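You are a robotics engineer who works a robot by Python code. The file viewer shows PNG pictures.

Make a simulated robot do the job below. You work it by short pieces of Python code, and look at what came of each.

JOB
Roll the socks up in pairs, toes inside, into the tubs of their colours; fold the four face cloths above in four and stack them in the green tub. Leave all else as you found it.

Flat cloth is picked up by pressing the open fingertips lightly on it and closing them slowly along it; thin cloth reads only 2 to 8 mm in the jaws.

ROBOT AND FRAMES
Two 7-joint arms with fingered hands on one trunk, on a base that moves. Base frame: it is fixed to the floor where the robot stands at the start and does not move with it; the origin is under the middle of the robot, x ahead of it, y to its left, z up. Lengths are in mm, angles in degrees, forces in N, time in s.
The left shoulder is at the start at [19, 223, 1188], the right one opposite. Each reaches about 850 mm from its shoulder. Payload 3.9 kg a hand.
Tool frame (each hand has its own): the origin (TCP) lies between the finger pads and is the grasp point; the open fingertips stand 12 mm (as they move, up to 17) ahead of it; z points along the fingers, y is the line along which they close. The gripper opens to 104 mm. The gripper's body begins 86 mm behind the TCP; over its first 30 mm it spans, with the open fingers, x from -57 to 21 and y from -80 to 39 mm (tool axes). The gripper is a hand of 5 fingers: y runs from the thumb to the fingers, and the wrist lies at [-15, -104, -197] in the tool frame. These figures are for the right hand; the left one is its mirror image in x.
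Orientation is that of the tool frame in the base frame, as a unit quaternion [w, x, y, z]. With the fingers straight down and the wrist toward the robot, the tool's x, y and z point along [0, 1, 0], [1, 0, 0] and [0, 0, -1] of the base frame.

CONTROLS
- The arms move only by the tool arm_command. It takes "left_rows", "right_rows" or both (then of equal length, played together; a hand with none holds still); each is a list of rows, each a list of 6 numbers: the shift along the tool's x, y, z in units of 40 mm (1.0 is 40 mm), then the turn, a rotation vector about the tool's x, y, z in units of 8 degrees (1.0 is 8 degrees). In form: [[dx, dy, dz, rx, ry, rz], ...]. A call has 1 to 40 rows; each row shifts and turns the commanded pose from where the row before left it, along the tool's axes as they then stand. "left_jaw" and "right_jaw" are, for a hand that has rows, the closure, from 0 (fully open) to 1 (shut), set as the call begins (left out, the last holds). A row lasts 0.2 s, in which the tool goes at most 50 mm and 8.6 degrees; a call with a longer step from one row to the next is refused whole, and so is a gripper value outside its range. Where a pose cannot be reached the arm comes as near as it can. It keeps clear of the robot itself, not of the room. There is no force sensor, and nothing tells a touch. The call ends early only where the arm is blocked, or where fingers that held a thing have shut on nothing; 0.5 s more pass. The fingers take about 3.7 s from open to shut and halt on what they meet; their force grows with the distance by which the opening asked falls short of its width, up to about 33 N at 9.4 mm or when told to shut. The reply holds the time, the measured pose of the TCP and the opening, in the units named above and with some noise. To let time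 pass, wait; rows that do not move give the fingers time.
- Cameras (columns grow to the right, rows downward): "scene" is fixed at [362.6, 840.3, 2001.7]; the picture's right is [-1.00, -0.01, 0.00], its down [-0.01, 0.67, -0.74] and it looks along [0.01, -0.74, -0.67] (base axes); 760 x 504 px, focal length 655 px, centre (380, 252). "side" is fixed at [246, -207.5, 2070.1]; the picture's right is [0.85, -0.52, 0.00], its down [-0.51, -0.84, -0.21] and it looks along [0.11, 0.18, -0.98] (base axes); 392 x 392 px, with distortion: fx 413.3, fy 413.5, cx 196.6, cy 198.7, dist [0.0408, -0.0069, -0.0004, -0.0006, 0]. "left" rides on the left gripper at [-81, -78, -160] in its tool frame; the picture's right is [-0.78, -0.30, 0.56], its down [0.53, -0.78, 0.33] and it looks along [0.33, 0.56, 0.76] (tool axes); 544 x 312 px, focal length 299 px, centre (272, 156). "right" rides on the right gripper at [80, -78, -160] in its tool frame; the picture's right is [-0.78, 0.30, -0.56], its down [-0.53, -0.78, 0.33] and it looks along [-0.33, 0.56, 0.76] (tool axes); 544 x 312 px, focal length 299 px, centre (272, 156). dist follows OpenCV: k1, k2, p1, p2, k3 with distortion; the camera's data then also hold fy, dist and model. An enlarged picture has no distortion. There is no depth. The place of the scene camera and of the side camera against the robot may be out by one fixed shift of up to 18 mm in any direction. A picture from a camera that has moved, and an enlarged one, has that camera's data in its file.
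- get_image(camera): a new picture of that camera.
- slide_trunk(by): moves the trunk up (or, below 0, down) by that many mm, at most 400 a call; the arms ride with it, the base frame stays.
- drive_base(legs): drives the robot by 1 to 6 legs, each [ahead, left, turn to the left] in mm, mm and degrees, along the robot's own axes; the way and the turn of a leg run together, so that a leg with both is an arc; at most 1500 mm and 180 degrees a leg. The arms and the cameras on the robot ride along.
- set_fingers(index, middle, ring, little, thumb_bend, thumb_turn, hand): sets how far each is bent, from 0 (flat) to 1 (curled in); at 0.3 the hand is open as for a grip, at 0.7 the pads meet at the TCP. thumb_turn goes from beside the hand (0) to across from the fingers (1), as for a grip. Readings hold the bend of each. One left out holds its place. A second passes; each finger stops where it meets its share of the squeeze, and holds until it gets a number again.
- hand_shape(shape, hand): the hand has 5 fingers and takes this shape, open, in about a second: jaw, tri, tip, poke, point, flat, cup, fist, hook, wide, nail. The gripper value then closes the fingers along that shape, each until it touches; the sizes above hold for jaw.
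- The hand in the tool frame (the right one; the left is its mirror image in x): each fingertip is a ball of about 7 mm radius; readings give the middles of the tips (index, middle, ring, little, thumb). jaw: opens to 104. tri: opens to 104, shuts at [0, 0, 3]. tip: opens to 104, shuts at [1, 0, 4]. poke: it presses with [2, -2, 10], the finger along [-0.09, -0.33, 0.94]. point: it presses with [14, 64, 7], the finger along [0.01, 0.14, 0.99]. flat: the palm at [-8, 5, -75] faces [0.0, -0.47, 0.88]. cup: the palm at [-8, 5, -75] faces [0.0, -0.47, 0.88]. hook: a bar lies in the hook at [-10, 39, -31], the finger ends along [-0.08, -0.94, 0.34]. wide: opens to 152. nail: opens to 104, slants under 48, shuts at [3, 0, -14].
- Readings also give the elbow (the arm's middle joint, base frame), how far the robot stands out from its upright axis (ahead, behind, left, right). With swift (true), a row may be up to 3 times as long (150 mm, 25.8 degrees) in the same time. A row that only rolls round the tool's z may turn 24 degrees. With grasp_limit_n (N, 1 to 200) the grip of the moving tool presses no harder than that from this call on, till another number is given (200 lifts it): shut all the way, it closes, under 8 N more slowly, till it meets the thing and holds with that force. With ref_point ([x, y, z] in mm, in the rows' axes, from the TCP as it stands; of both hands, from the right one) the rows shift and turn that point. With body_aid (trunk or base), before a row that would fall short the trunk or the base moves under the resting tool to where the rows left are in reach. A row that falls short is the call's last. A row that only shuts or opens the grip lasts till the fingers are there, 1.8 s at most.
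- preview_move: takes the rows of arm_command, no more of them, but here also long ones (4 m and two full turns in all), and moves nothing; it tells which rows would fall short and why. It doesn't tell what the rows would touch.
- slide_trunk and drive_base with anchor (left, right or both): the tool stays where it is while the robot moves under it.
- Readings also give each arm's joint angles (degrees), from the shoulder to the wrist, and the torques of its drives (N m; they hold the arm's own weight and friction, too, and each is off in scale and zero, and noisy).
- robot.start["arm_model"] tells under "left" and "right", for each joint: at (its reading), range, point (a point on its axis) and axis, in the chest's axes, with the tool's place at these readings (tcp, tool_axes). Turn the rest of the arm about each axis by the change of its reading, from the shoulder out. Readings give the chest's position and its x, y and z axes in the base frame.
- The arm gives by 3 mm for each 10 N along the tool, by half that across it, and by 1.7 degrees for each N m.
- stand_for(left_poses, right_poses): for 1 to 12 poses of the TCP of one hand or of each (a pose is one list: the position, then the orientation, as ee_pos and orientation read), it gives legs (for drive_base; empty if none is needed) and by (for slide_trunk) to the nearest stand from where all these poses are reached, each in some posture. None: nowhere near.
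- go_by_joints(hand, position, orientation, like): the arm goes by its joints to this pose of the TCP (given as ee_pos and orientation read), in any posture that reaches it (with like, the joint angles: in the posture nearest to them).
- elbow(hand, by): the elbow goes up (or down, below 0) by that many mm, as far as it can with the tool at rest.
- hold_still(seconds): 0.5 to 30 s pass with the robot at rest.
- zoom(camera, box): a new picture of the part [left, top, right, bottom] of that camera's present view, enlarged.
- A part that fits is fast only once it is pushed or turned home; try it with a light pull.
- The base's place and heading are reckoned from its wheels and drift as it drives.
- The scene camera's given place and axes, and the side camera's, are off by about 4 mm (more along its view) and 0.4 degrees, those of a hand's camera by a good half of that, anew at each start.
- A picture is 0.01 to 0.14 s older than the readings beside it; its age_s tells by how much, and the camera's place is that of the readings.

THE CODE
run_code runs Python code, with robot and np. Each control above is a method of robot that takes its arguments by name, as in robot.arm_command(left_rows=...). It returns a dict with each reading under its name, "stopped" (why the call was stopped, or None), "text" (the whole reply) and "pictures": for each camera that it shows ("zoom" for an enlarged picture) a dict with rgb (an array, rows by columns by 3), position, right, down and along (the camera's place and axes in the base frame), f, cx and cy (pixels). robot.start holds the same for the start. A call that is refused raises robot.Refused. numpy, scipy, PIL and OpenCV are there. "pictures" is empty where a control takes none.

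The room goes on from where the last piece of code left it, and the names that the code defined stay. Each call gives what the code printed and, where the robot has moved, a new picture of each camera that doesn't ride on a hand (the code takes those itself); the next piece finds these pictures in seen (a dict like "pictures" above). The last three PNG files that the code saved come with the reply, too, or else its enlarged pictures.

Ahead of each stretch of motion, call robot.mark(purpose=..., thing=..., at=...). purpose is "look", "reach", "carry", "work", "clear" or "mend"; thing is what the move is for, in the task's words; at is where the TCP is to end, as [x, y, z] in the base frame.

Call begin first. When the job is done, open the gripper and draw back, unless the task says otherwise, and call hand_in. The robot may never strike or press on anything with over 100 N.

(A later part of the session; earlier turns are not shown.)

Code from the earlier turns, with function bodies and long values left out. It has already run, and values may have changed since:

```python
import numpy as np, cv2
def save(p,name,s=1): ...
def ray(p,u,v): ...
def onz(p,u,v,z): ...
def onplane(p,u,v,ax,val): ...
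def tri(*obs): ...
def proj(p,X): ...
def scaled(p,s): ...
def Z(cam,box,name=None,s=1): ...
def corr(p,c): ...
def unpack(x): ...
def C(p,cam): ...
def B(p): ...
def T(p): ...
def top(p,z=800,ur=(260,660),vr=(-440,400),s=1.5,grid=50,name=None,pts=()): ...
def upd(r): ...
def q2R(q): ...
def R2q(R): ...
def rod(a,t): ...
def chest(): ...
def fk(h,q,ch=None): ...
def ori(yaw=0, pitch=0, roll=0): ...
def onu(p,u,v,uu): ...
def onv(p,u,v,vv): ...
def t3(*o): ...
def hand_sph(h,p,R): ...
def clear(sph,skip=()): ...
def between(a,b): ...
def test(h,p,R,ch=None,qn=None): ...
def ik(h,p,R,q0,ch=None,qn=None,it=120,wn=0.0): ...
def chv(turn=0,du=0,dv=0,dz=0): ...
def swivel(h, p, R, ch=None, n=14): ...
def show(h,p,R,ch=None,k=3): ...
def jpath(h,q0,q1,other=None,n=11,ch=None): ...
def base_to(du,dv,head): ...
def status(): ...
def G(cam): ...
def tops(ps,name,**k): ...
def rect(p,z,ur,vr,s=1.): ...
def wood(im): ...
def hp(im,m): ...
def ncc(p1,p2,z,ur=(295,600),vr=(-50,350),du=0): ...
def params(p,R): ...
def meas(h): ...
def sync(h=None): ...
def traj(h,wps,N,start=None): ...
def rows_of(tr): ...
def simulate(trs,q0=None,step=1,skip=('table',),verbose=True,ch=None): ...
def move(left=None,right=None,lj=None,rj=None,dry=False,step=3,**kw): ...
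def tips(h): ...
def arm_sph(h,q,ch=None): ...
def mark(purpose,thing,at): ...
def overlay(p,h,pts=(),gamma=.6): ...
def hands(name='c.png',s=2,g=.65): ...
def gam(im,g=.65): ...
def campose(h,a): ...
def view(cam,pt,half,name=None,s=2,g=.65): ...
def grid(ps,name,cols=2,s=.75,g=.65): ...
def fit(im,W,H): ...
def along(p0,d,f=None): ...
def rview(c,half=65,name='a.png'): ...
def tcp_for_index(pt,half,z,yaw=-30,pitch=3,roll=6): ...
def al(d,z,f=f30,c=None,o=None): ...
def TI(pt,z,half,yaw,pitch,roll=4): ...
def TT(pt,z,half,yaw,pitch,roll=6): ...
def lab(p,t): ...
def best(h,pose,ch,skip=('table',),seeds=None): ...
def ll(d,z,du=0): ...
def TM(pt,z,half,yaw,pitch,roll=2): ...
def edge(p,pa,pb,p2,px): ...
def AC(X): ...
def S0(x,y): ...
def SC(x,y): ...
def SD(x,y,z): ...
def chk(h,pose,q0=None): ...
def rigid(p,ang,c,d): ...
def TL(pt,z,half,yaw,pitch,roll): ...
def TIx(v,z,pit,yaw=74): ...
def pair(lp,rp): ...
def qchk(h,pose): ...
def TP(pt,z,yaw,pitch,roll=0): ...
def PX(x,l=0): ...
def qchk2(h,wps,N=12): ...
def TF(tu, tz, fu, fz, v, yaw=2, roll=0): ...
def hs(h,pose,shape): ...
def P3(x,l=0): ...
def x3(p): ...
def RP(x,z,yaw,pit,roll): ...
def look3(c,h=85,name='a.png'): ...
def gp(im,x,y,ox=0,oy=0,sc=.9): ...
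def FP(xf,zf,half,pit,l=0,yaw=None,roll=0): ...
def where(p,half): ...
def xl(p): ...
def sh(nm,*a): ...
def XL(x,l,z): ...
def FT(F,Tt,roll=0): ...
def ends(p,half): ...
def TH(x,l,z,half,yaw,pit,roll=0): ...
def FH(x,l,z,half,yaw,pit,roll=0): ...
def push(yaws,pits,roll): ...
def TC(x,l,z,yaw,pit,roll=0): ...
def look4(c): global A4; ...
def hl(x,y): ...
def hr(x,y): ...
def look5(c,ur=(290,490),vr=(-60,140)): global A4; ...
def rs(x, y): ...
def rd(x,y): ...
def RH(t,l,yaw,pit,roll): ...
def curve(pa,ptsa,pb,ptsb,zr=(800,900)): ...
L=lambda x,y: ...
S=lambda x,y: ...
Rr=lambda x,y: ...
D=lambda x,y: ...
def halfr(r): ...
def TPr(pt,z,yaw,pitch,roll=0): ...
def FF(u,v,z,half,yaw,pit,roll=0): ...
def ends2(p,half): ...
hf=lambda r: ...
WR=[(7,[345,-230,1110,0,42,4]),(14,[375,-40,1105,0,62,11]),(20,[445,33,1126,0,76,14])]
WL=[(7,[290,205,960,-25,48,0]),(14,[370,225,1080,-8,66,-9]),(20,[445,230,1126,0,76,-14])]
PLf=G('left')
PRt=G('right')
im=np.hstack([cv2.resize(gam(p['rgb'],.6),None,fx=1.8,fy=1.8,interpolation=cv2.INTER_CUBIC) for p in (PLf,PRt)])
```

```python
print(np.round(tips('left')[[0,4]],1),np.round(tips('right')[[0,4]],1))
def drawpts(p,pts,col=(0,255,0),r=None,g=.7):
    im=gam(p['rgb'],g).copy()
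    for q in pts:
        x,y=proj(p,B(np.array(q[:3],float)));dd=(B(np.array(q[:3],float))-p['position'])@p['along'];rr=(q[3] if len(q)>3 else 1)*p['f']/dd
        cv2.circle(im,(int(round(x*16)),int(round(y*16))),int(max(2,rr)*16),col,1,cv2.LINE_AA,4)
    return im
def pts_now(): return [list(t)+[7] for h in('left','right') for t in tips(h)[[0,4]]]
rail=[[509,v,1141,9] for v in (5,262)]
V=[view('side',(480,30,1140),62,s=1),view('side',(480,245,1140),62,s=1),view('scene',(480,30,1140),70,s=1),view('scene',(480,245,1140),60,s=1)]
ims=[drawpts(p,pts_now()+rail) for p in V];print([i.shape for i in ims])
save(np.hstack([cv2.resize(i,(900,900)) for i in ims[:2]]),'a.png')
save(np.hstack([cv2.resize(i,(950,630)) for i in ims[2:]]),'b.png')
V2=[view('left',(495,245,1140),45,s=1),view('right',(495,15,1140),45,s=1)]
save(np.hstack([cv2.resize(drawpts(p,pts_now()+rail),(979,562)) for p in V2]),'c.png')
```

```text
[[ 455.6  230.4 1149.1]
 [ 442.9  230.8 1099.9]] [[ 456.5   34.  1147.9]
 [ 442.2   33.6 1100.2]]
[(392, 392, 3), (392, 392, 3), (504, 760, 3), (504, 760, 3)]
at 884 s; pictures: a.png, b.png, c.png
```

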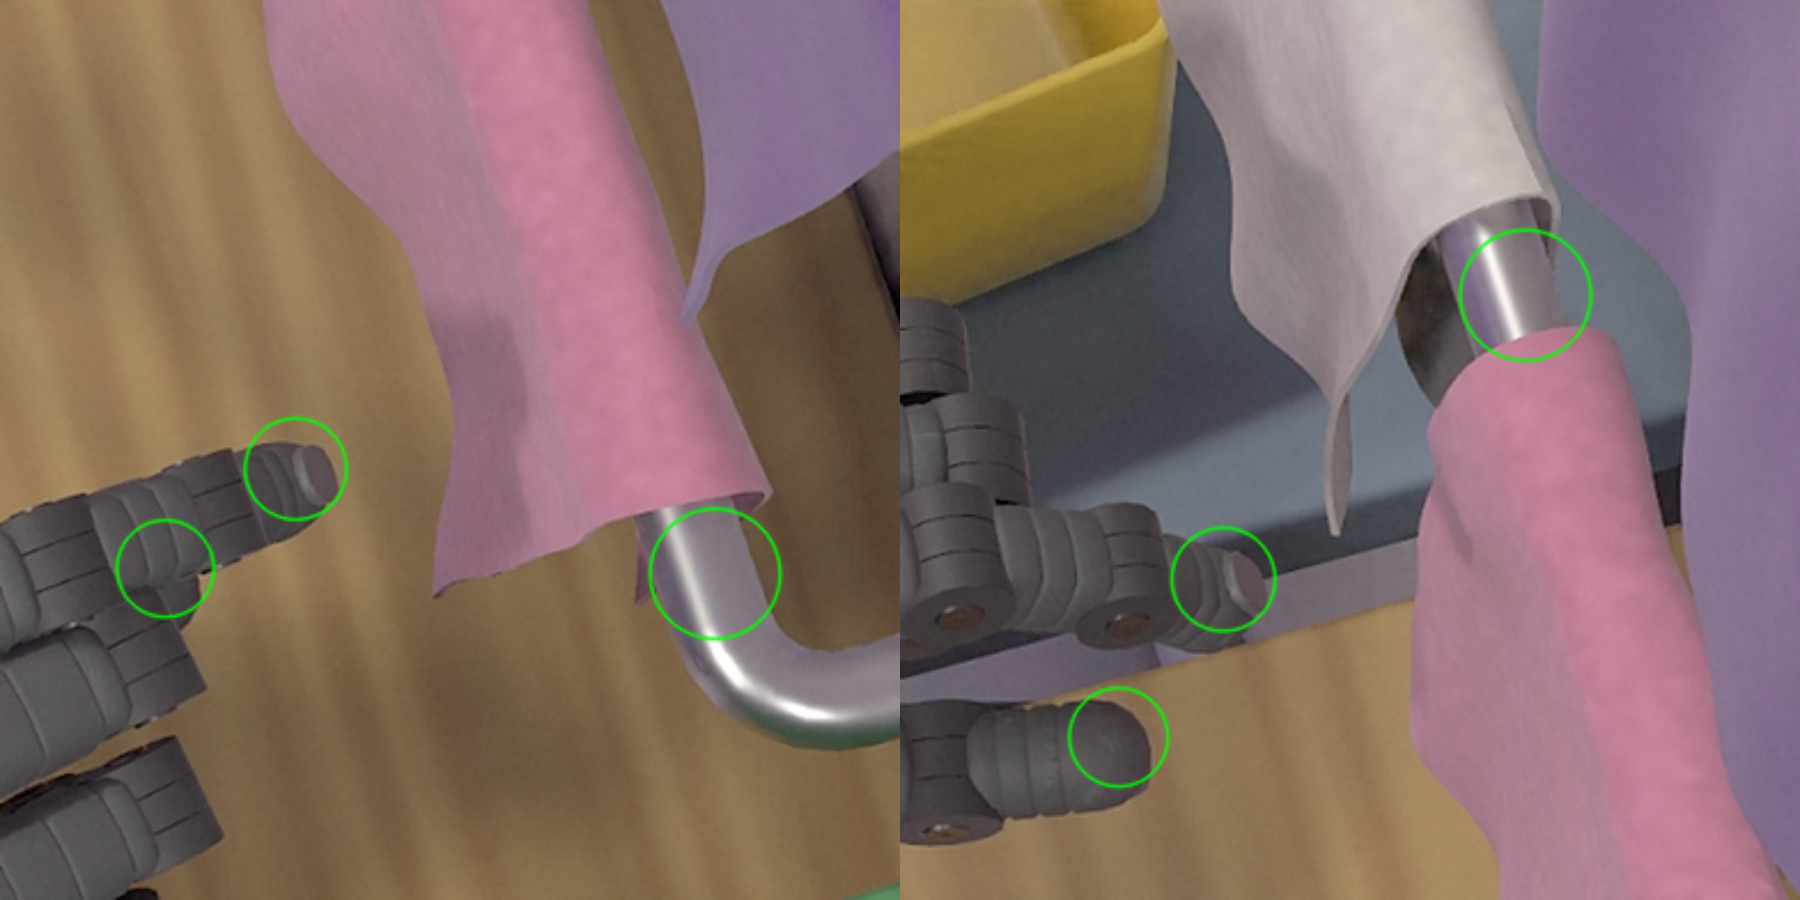

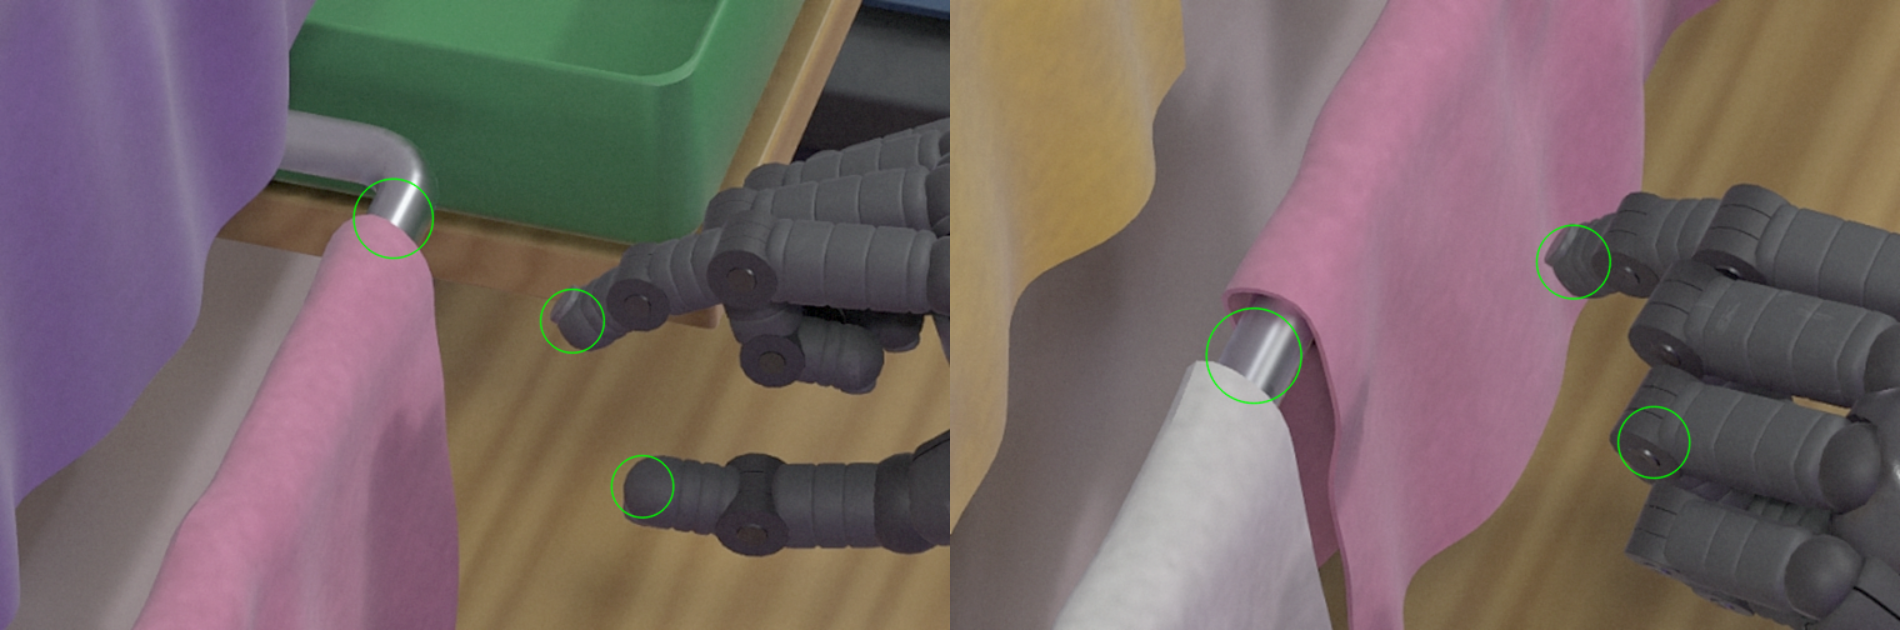

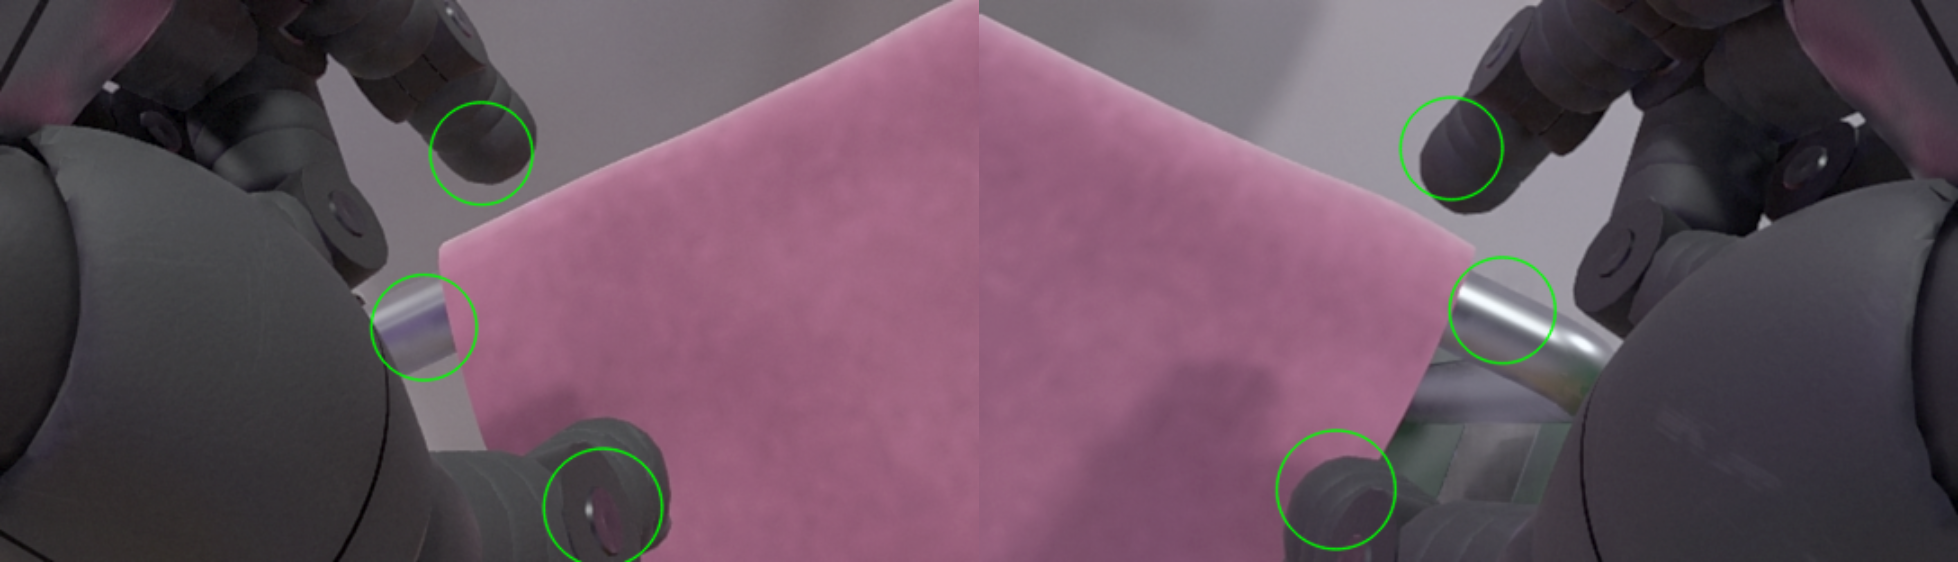

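```python
V3=[view('scene',(505,250,1060),85,s=1),view('side',(505,250,1060),70,s=1)]
save(np.hstack([cv2.resize(gam(V3[0]['rgb'],.7),(1140,756),interpolation=cv2.INTER_CUBIC),cv2.resize(gam(V3[1]['rgb'],.7),(756,756),interpolation=cv2.INTER_CUBIC)]),'a.png')
k=392/900
for nm,(x,y) in (('R front',(435,595)),('R back',(640,603))):
    print(nm,[T(onz(V[0],x*k,y*k,z)).round() for z in (1015,1030,1045,1060)])
V4=[view('right',(505,15,1045),50,s=1),view('scene',(505,15,1045),70,s=1)]
save(np.hstack([cv2.resize(gam(V4[0]['rgb'],.7),(1088,624),interpolation=cv2.INTER_CUBIC),cv2.resize(gam(V4[1]['rgb'],.7),(836,554),interpolation=cv2.INTER_CUBIC)[np.clip(np.arange(624),0,553)]]),'b.png')
```

```text
R front [array([ 495.,   32., 1015.]), array([ 492.,   30., 1030.]), array([ 489.,   27., 1045.]), array([ 486.,   25., 1060.])]
R back [array([ 525.,   22., 1015.]), array([ 522.,   20., 1030.]), array([ 519.,   18., 1045.]), array([ 515.,   15., 1060.])]
at 884 s; pictures: a.png, b.png
```

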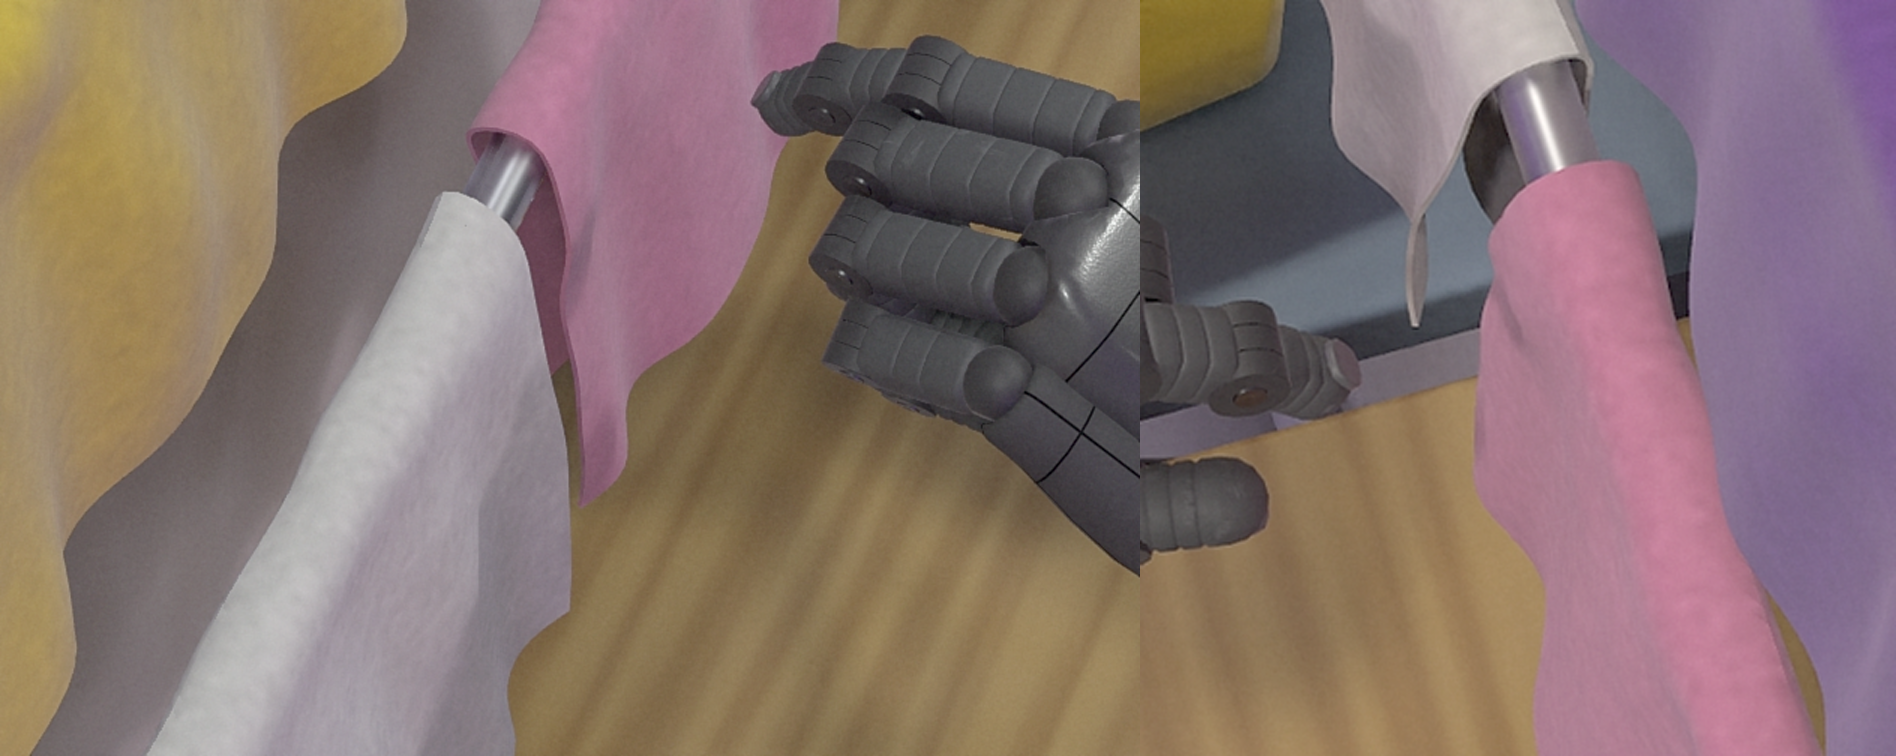

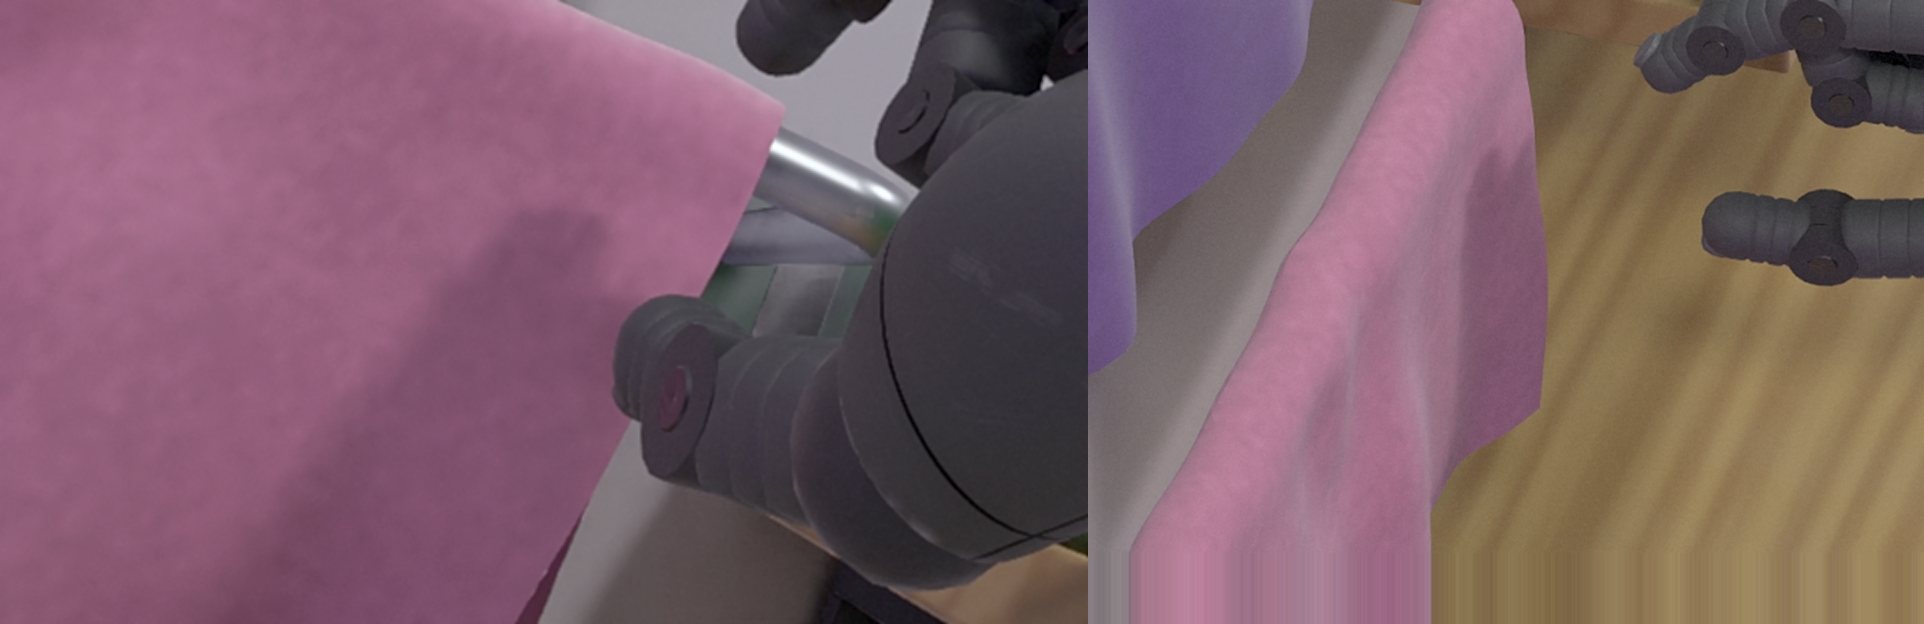

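```python
def RP(h,v,zr,a,pit=74,roll=14,ur=509.5):
    # TCP pose with the tip middles a mm short of the rail axis, tips at v
    rl=roll if h=='right' else -roll
    R=T(ori(0,pit,rl).T).T;zz=np.array([np.sin(np.radians(pit)),0,-np.cos(np.radians(pit))])
    p=np.array([ur,v,zr])-a*zz-3*R[:,2];return list(p)+[0,pit,rl]
WR=[(4,list(np.array(RP('right',35,1139.8,3))+[-24,0,2,0,0,0])),(8,RP('right',35,1139.8,3))]
WL=[(4,list(np.array(RP('left',233,1139,3))+[-24,0,2,0,0,0])),(8,RP('left',233,1139,3))]
print(WR,WL)
simulate({'left':traj('left',WL,8),'right':traj('right',WR,8)},step=4,skip=('table','lowcloth'))
mark('reach','pink face cloth',WR[-1][1])
r=move(left=WL,right=WR)
def railview(vr,vl,z):
    V=[view('scene',(505,vr,z-5),48,s=1),view('scene',(505,vl,z-5),40,s=1),view('right',(505,vr,z-8),38,s=1),view('left',(505,vl,z-8),38,s=1)]
    grid(V,'a.png',cols=2,s=.9);return V
V=railview(35,233,1139);print(np.round(tips('left')[[0,4]],1),np.round(tips('right')[[0,4]],1))
```

```text
[(4, [np.float64(479.81809056597973), np.float64(34.274234313201), np.float64(1143.4292613125049), np.float64(0.0), np.float64(74.0), np.float64(14.0)]), (8, [np.float64(503.81809056597973), np.float64(34.274234313201), np.float64(1141.4292613125049), 0, 74, 14])] [(4, [np.float64(479.81809056597973), np.float64(233.725765686799), np.float64(1142.629261312505), np.float64(0.0), np.float64(74.0), np.float64(-14.0)]), (8, [np.float64(503.81809056597973), np.float64(233.725765686799), np.float64(1140.629261312505), 0, 74, -14])]
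 0 l [ 35  27 -46 118 -49 -43  79] e0 [(72, 'upcloth', 'fm'), (83, 'tray', 'fore')] | r [ 32  39 -41 120 -48 -39  87] e0 [(36, 'tubs', 'lit'), (67, 'lowrail', 'fm')] | (67, 'cam', 'cam')
 4 l [ 42  26 -45 112 -41 -42  77] e0 [(34, 'upcloth', 'fm'), (74, 'tray', 'elb')] | r [ 40  37 -42 115 -39 -38  84] e0 [(22, 'tubs', 'kn'), (35, 'upcloth', 'fm')] | (70, 'cam', 'cam')
 8 l [ 43  25 -45 107 -42 -39  79] e0 [(27, 'upcloth', 'fm'), (68, 'tray', 'fore')] | r [ 42  35 -42 109 -41 -35  85] e0 [(12, 'tubs', 'kn'), (26, 'upcloth', 'fm')] | (70, 'cam', 'cam')
left at [ 5.0470e+02  2.3510e+02  1.1405e+03  3.0000e-01  7.4000e+01 -1.4200e+01] off [ 0.8  1.4 -0.1  0.3  0.  -0.2] gap 35.5 elb [119. 513. 970.]
right at [5.0510e+02 3.3900e+01 1.1404e+03 7.0000e-01 7.3800e+01 1.3300e+01] off [ 1.2 -0.4 -1.   0.7 -0.2 -0.7] gap 33.6 elb [ 100. -237.  990.]
[[ 515.3  234.3 1163.4]
 [ 501.1  234.6 1114.6]] [[ 516.7   35.3 1163.2]
 [ 500.9   35.  1116. ]]
at 887 s; pictures: scene, side, a.png
```

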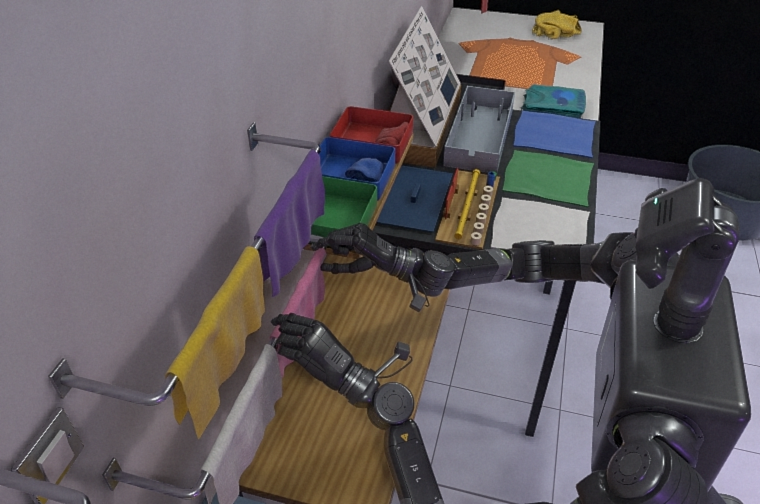

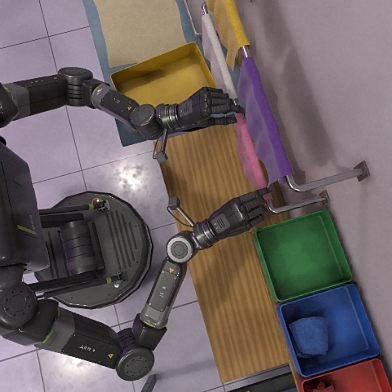

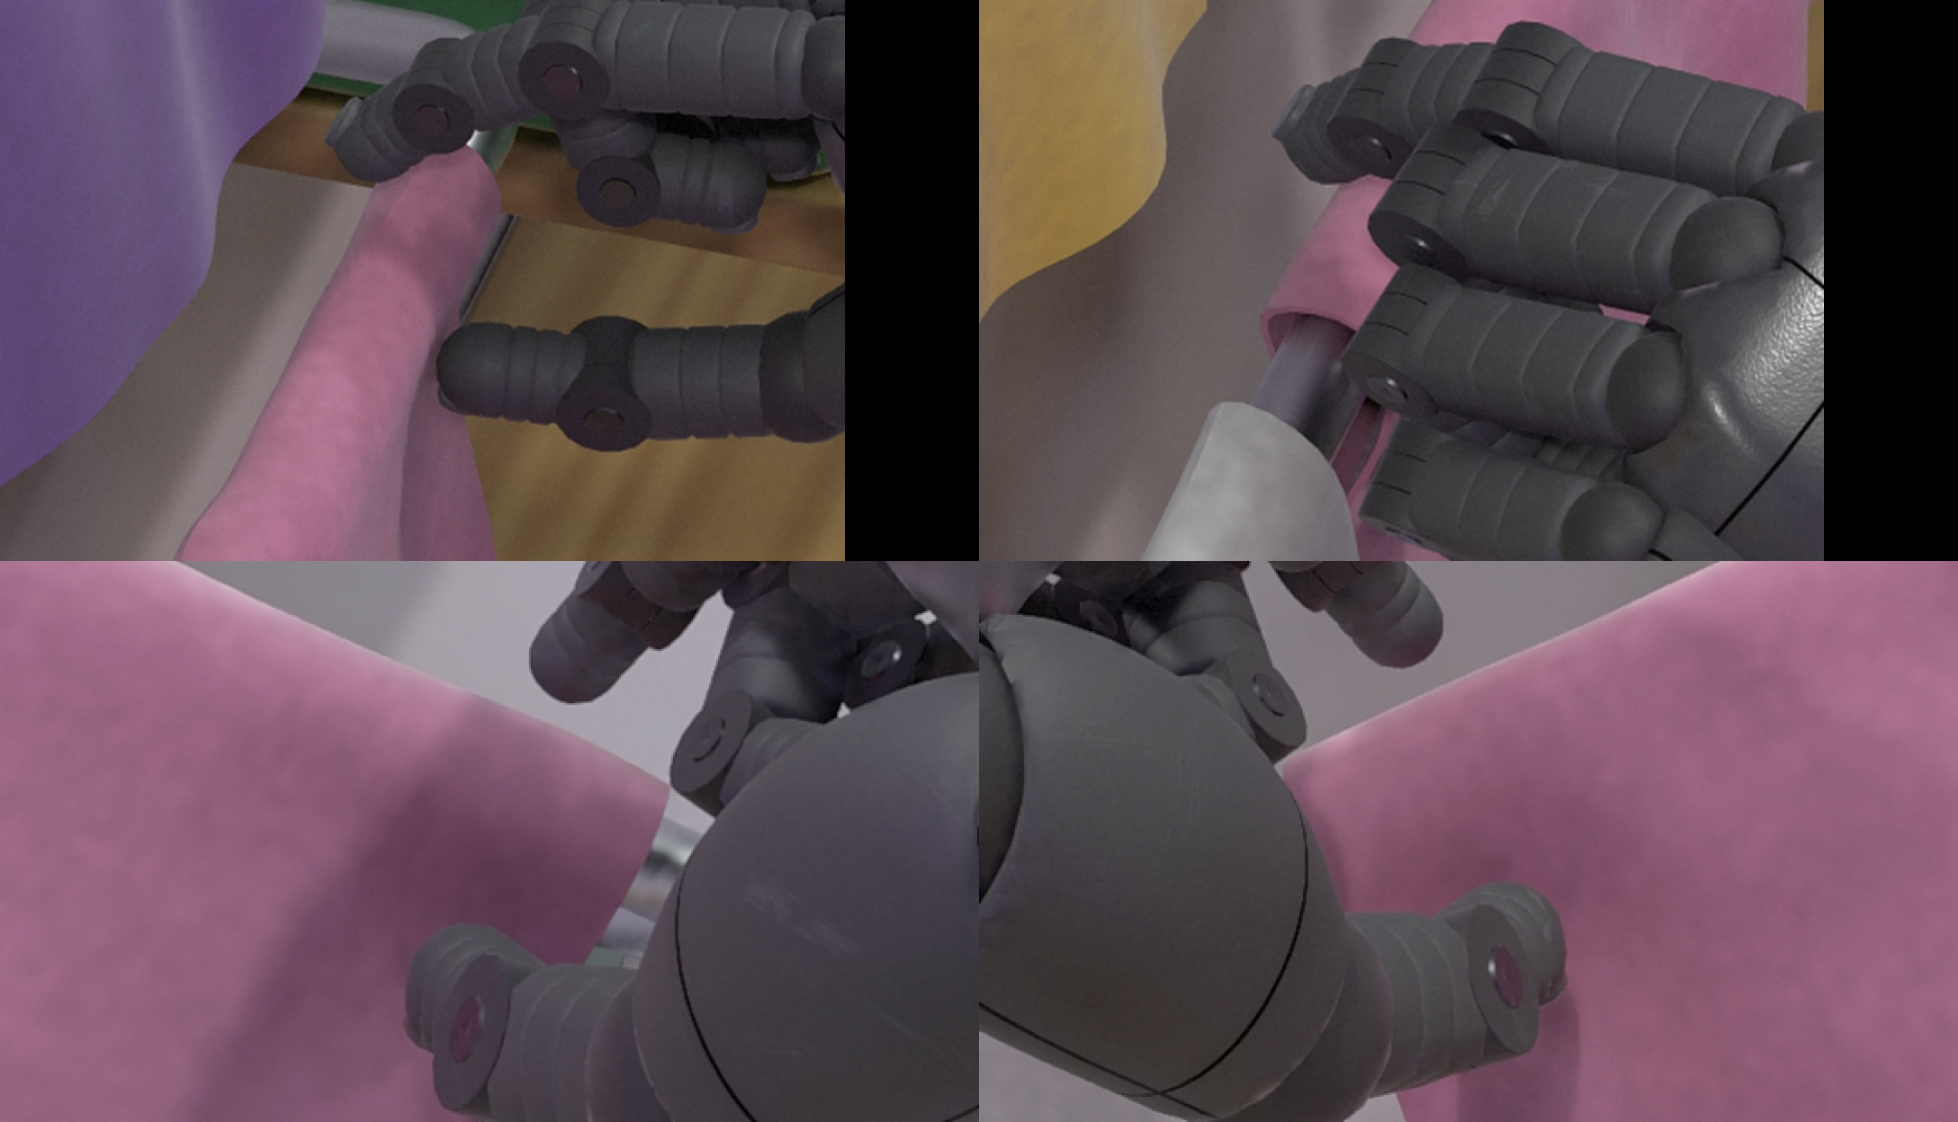

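```python
WR=[(5,RP('right',35,1139.8,5))];WL=[(5,RP('left',233,1139,5))]
mark('reach','pink face cloth',WR[-1][1])
r=move(left=WL,right=WR,lj=1,rj=1,grasp_limit_n=4)
V=railview(35,233,1139);print(np.round(tips('left')[[0,4]],1),np.round(tips('right')[[0,4]],1))
```

```text
left at [ 5.0090e+02  2.3470e+02  1.1424e+03  5.0000e-01  7.4200e+01 -1.4400e+01] off [-1.   1.   1.2  0.5  0.2 -0.4] gap 2.9 elb [119. 513. 970.]
right at [5.0010e+02 3.3400e+01 1.1426e+03 5.0000e-01 7.4000e+01 1.3500e+01] off [-1.8 -0.9  0.6  0.5 -0.  -0.5] gap 6.7 elb [  98. -238.  990.]
[[ 510.8  232.2 1153.3]
 [ 500.6  233.8 1129.1]] [[ 507.    35.6 1153. ]
 [ 499.6   34.  1130.7]]
at 890 s; pictures: scene, side, a.png
```

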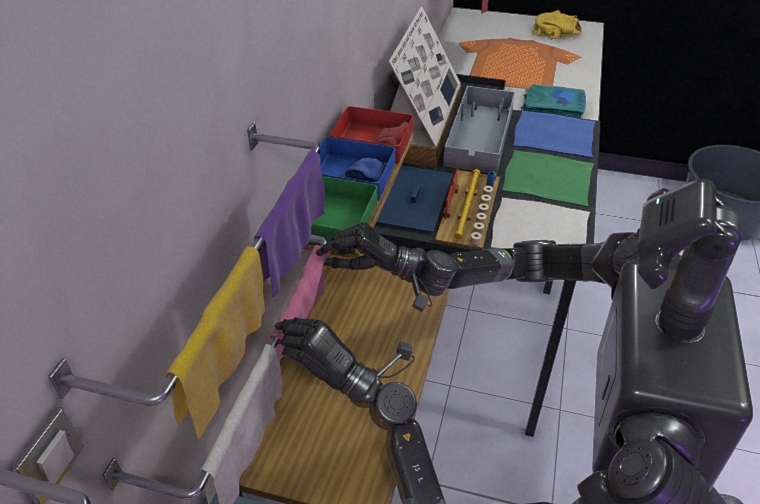

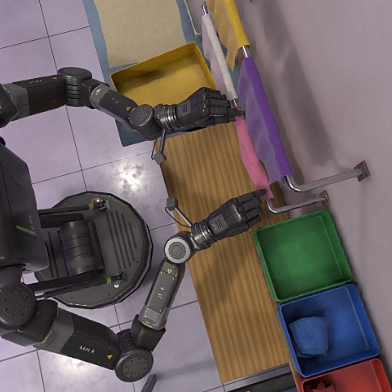

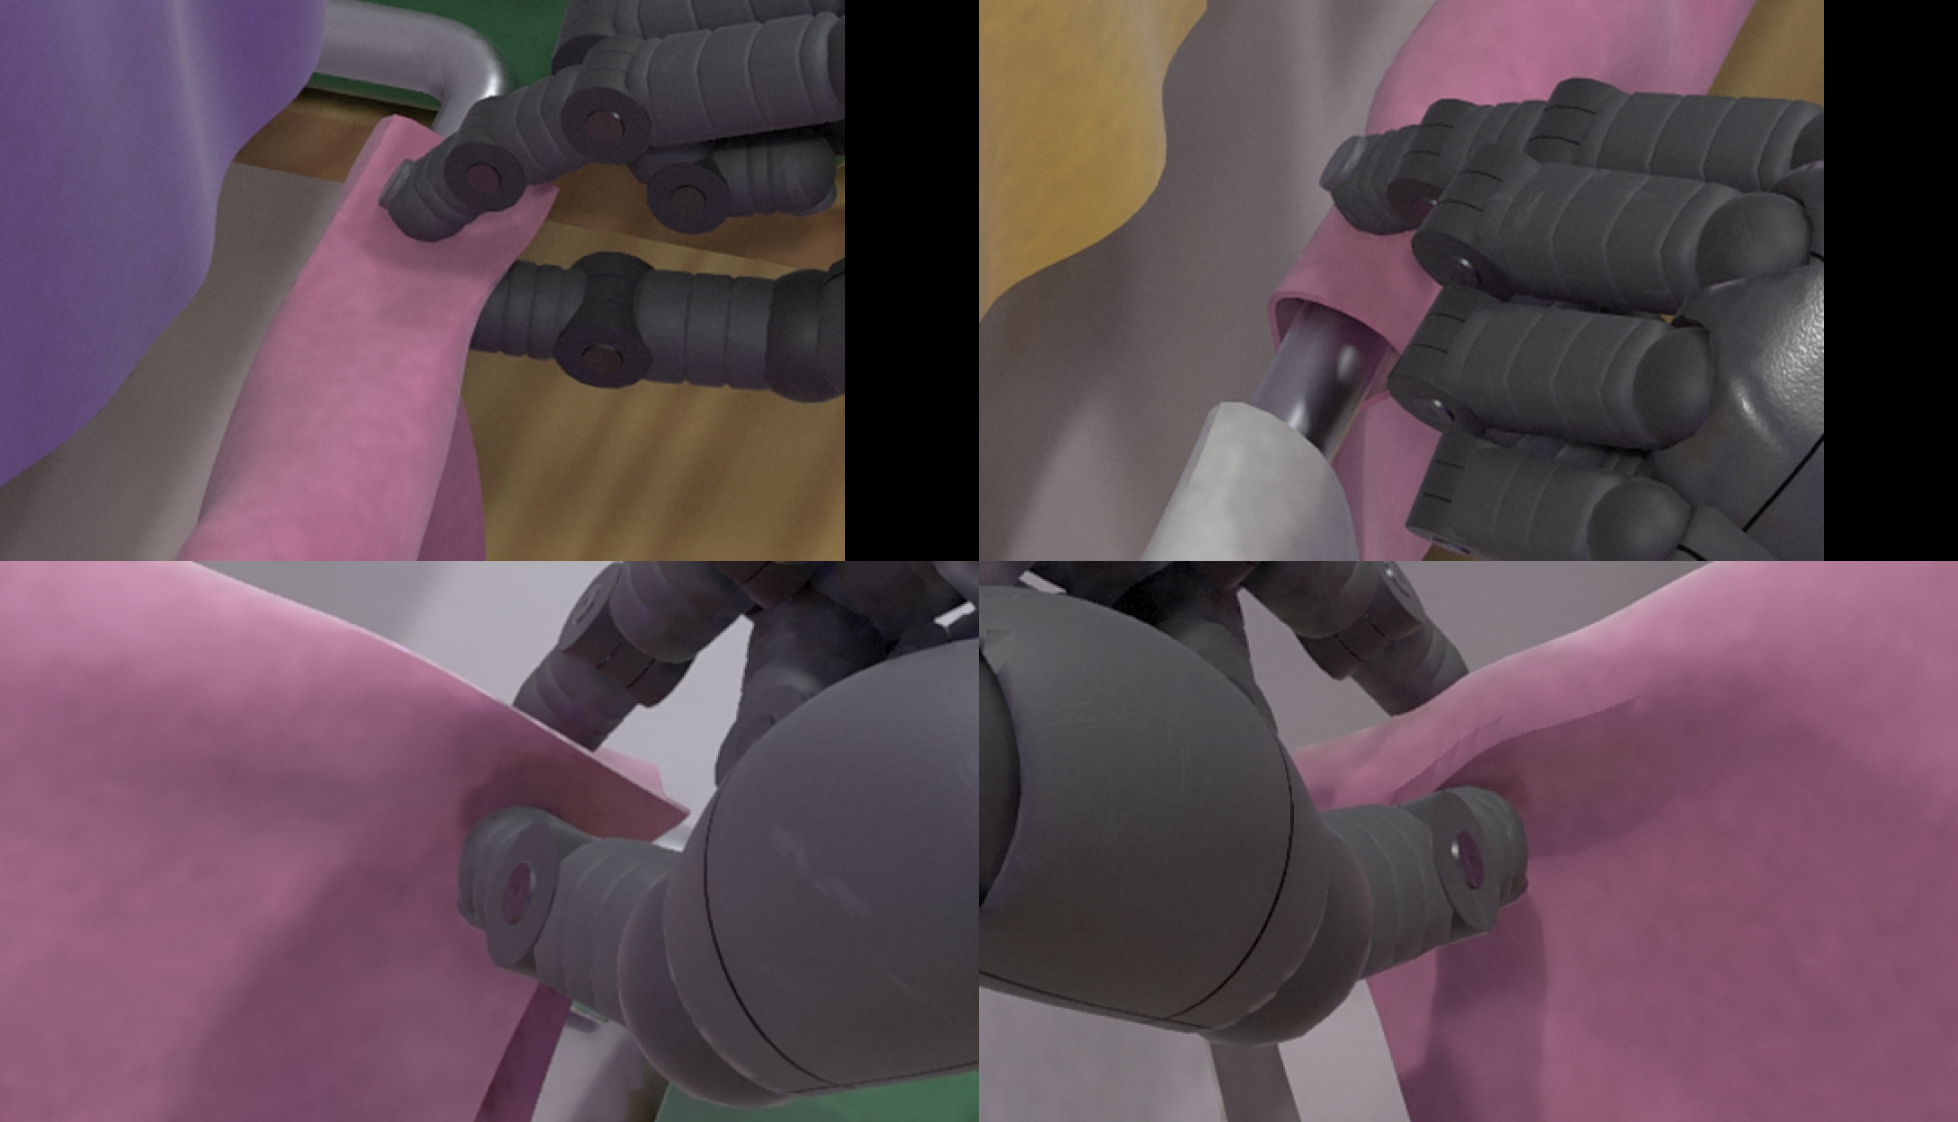

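```python
WR=[(8,RP('right',35,1139.8,14)),(11,RP('right',35,1139.8,22))];WL=[(8,RP('left',233,1139,14)),(11,RP('left',233,1139,22))]
mark('carry','pink face cloth',WR[-1][1])
r=move(left=WL,right=WR,lj=1,rj=1,grasp_limit_n=6)
V=railview(35,233,1139);print(np.round(tips('left')[[0,4]],1),np.round(tips('right')[[0,4]],1))
```

```text
left at [ 4.8630e+02  2.3520e+02  1.1455e+03  3.0000e-01  7.4000e+01 -1.4200e+01] off [ 0.7  1.4 -0.4  0.3  0.  -0.2] gap 1.4 elb [114. 522. 972.]
right at [4.8670e+02 3.3400e+01 1.1457e+03 6.0000e-01 7.3900e+01 1.3300e+01] off [ 1.2 -0.9 -1.   0.6 -0.1 -0.7] gap 4.8 elb [  93. -245.  991.]
[[ 492.   232.2 1150.6]
 [ 485.9  233.6 1137.1]] [[ 492.3   35.4 1153.3]
 [ 486.8   33.8 1137.8]]
at 893 s; pictures: scene, side, a.png
```

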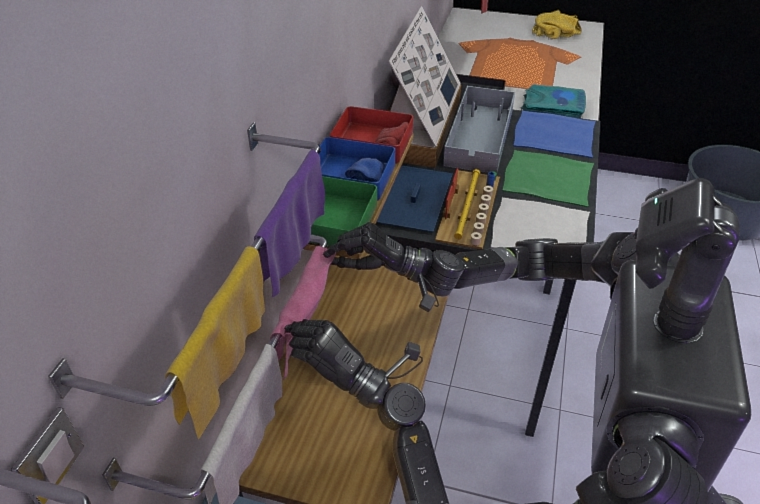

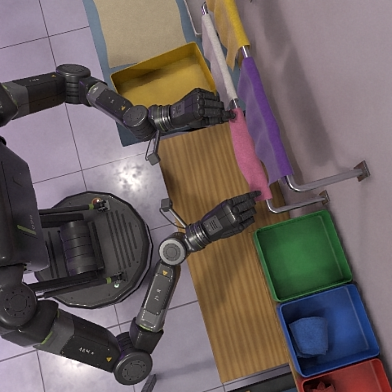

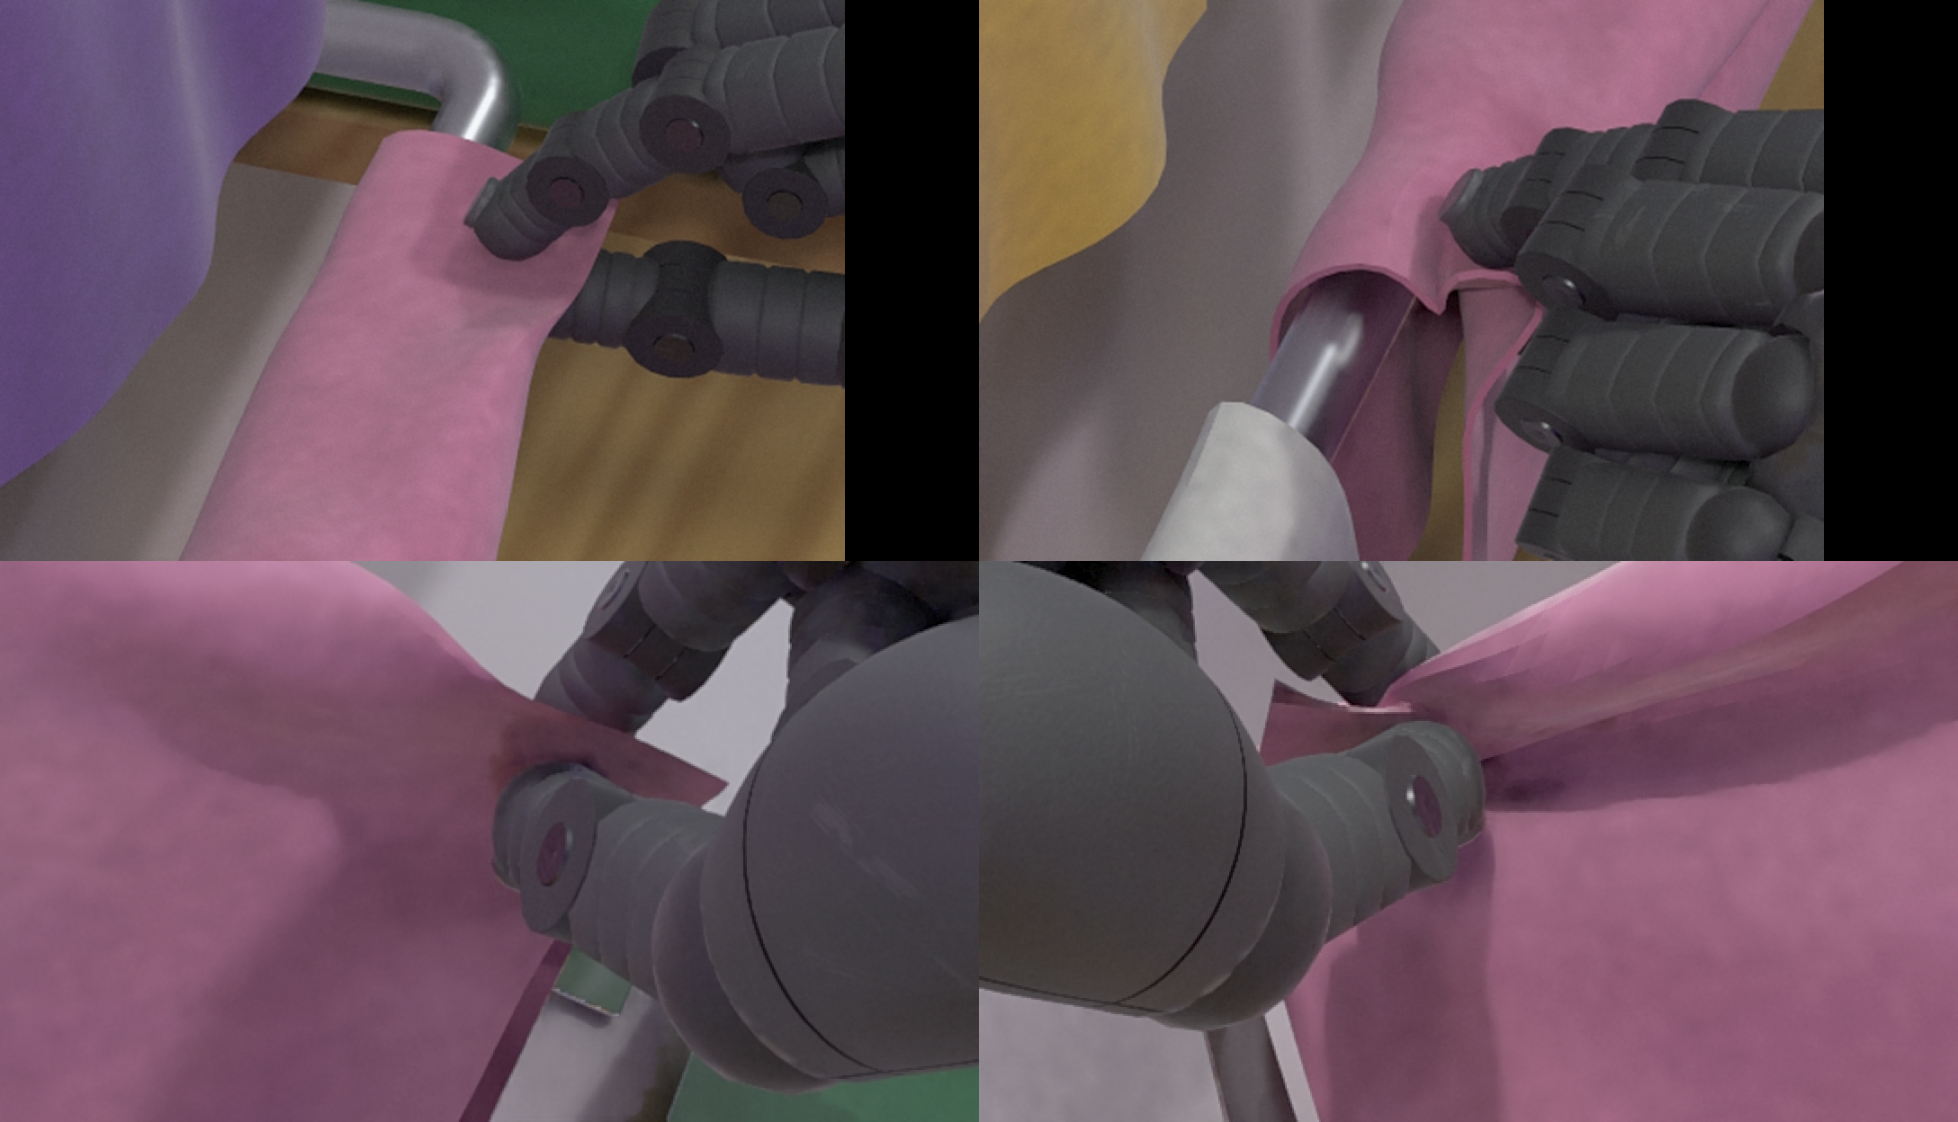

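```python
def both(rows,vr,vl,roll=14):
    # rows: (row,u,z,pitch[,dv])
    R_=[(x[0],[x[1],vr+(x[4] if len(x)>4 else 0),x[2],0,x[3],roll]) for x in rows];L_=[(x[0],[x[1],vl+(x[4] if len(x)>4 else 0),x[2],0,x[3],-roll]) for x in rows];return L_,R_
WL,WR=both([(4,445,1160,70),(8,392,1158,62),(12,392,1085,52,2),(17,462,985,42,5)],34.3,233.7)
trs=move(left=WL,right=WR,dry=True,step=2)
```

```text
max step 32.5 2.7
 0 l [ 43  26 -45 111 -41 -42  77] e0 [(28, 'upcloth', 'fm'), (42, 'lowcloth', 'fm')] | r [ 41  37 -42 114 -39 -38  84] e0 [(21, 'tubs', 'kn'), (29, 'upcloth', 'fm')] | (70, 'cam', 'cam')
 2 l [ 43  27 -46 115 -37 -46  74] e0 [(32, 'upcloth', 'fm'), (55, 'lowcloth', 'fm')] | r [ 42  39 -43 118 -34 -42  81] e0 [(33, 'tubs', 'kn'), (33, 'upcloth', 'fm')] | (70, 'cam', 'cam')
 4 l [ 44  29 -47 122 -30 -52  70] e0 [(49, 'upcloth', 'fm'), (76, 'lowcloth', 'fm')] | r [ 43  42 -44 125 -27 -48  77] e0 [(50, 'upcloth', 'fm'), (56, 'tubs', 'kn')] | (70, 'cam', 'cam')
 6 l [ 44  30 -48 129 -25 -60  66] e0 [(77, 'upcloth', 'fm'), (81, 'tray', 'elb')] | r [ 43  45 -45 132 -21 -55  75] e0 [(74, 'tubs', 'lit'), (77, 'upcloth', 'fm')] | (70, 'cam', 'cam')
 8 l [ 45  30 -48 134 -19 -68  63] e0 [(80, 'tray', 'elb'), (93, 'upcloth', 'fm')] | r [ 44  47 -45 137 -14 -61  72] e0 [(84, 'tubs', 'lit'), (94, 'upcloth', 'fm')] | (70, 'cam', 'cam')
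10 l [ 44  31 -48 134 -16 -69  63] e0 [(83, 'tray', 'elb'), (94, 'lowcloth', 'fm')] | r [ 43  47 -46 136 -11 -62  72] e0 [(66, 'tubs', 'lit'), (95, 'lowcloth', 'fm')] | (70, 'cam', 'cam')
12 l [ 40  32 -49 132 -17 -68  65] e0 [(83, 'lowcloth', 'fm'), (91, 'tray', 'elb')] | r [ 40  47 -47 135 -12 -62  73] e0 [(55, 'tubs', 'lit'), (65, 'shelf', 'lit')] | (70, 'cam', 'cam')
14 l [ 38  32 -50 125 -15 -63  67] e0 [(54, 'lowcloth', 'fm'), (95, 'tray', 'elb')] | r [ 39  45 -49 127 -11 -57  74] e0 [(26, 'shelf', 'lit'), (33, 'tubs', 'lit')] | (70, 'cam', 'cam')
16 l [ 39  31 -50 115 -12 -57  68] e0 [(11, 'lowcloth', 'fm'), (81, 'tray', 'fore')] | r [ 40  42 -51 117  -9 -52  74] e0 [(13, 'lowcloth', 'fm'), (22, 'shelf', 'kn')] | (70, 'cam', 'cam')
17 l [ 39  30 -50 113 -12 -55  68] e0 [(3, 'lowcloth', 'fm'), (77, 'tray', 'fore')] | r [ 40  41 -52 115  -9 -50  74] e0 [(5, 'lowcloth', 'fm'), (24, 'shelf', 'kn')] | (70, 'cam', 'cam')
every row is in reach
left fingertips at the last pose, as now bent (base frame): [[516.0, 105.0, 987.0], [479.0, 141.0, 1024.0], [480.0, 159.0, 1026.0], [480.0, 173.0, 1026.0], [504.0, 109.0, 979.0]]
right fingertips at the last pose, as now bent (base frame): [[465.0, -85.0, 987.0], [414.0, -96.0, 1023.0], [406.0, -113.0, 1024.0], [401.0, -124.0, 1025.0], [452.0, -83.0, 977.0]]
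at 894 s; pictures: scene, side
```

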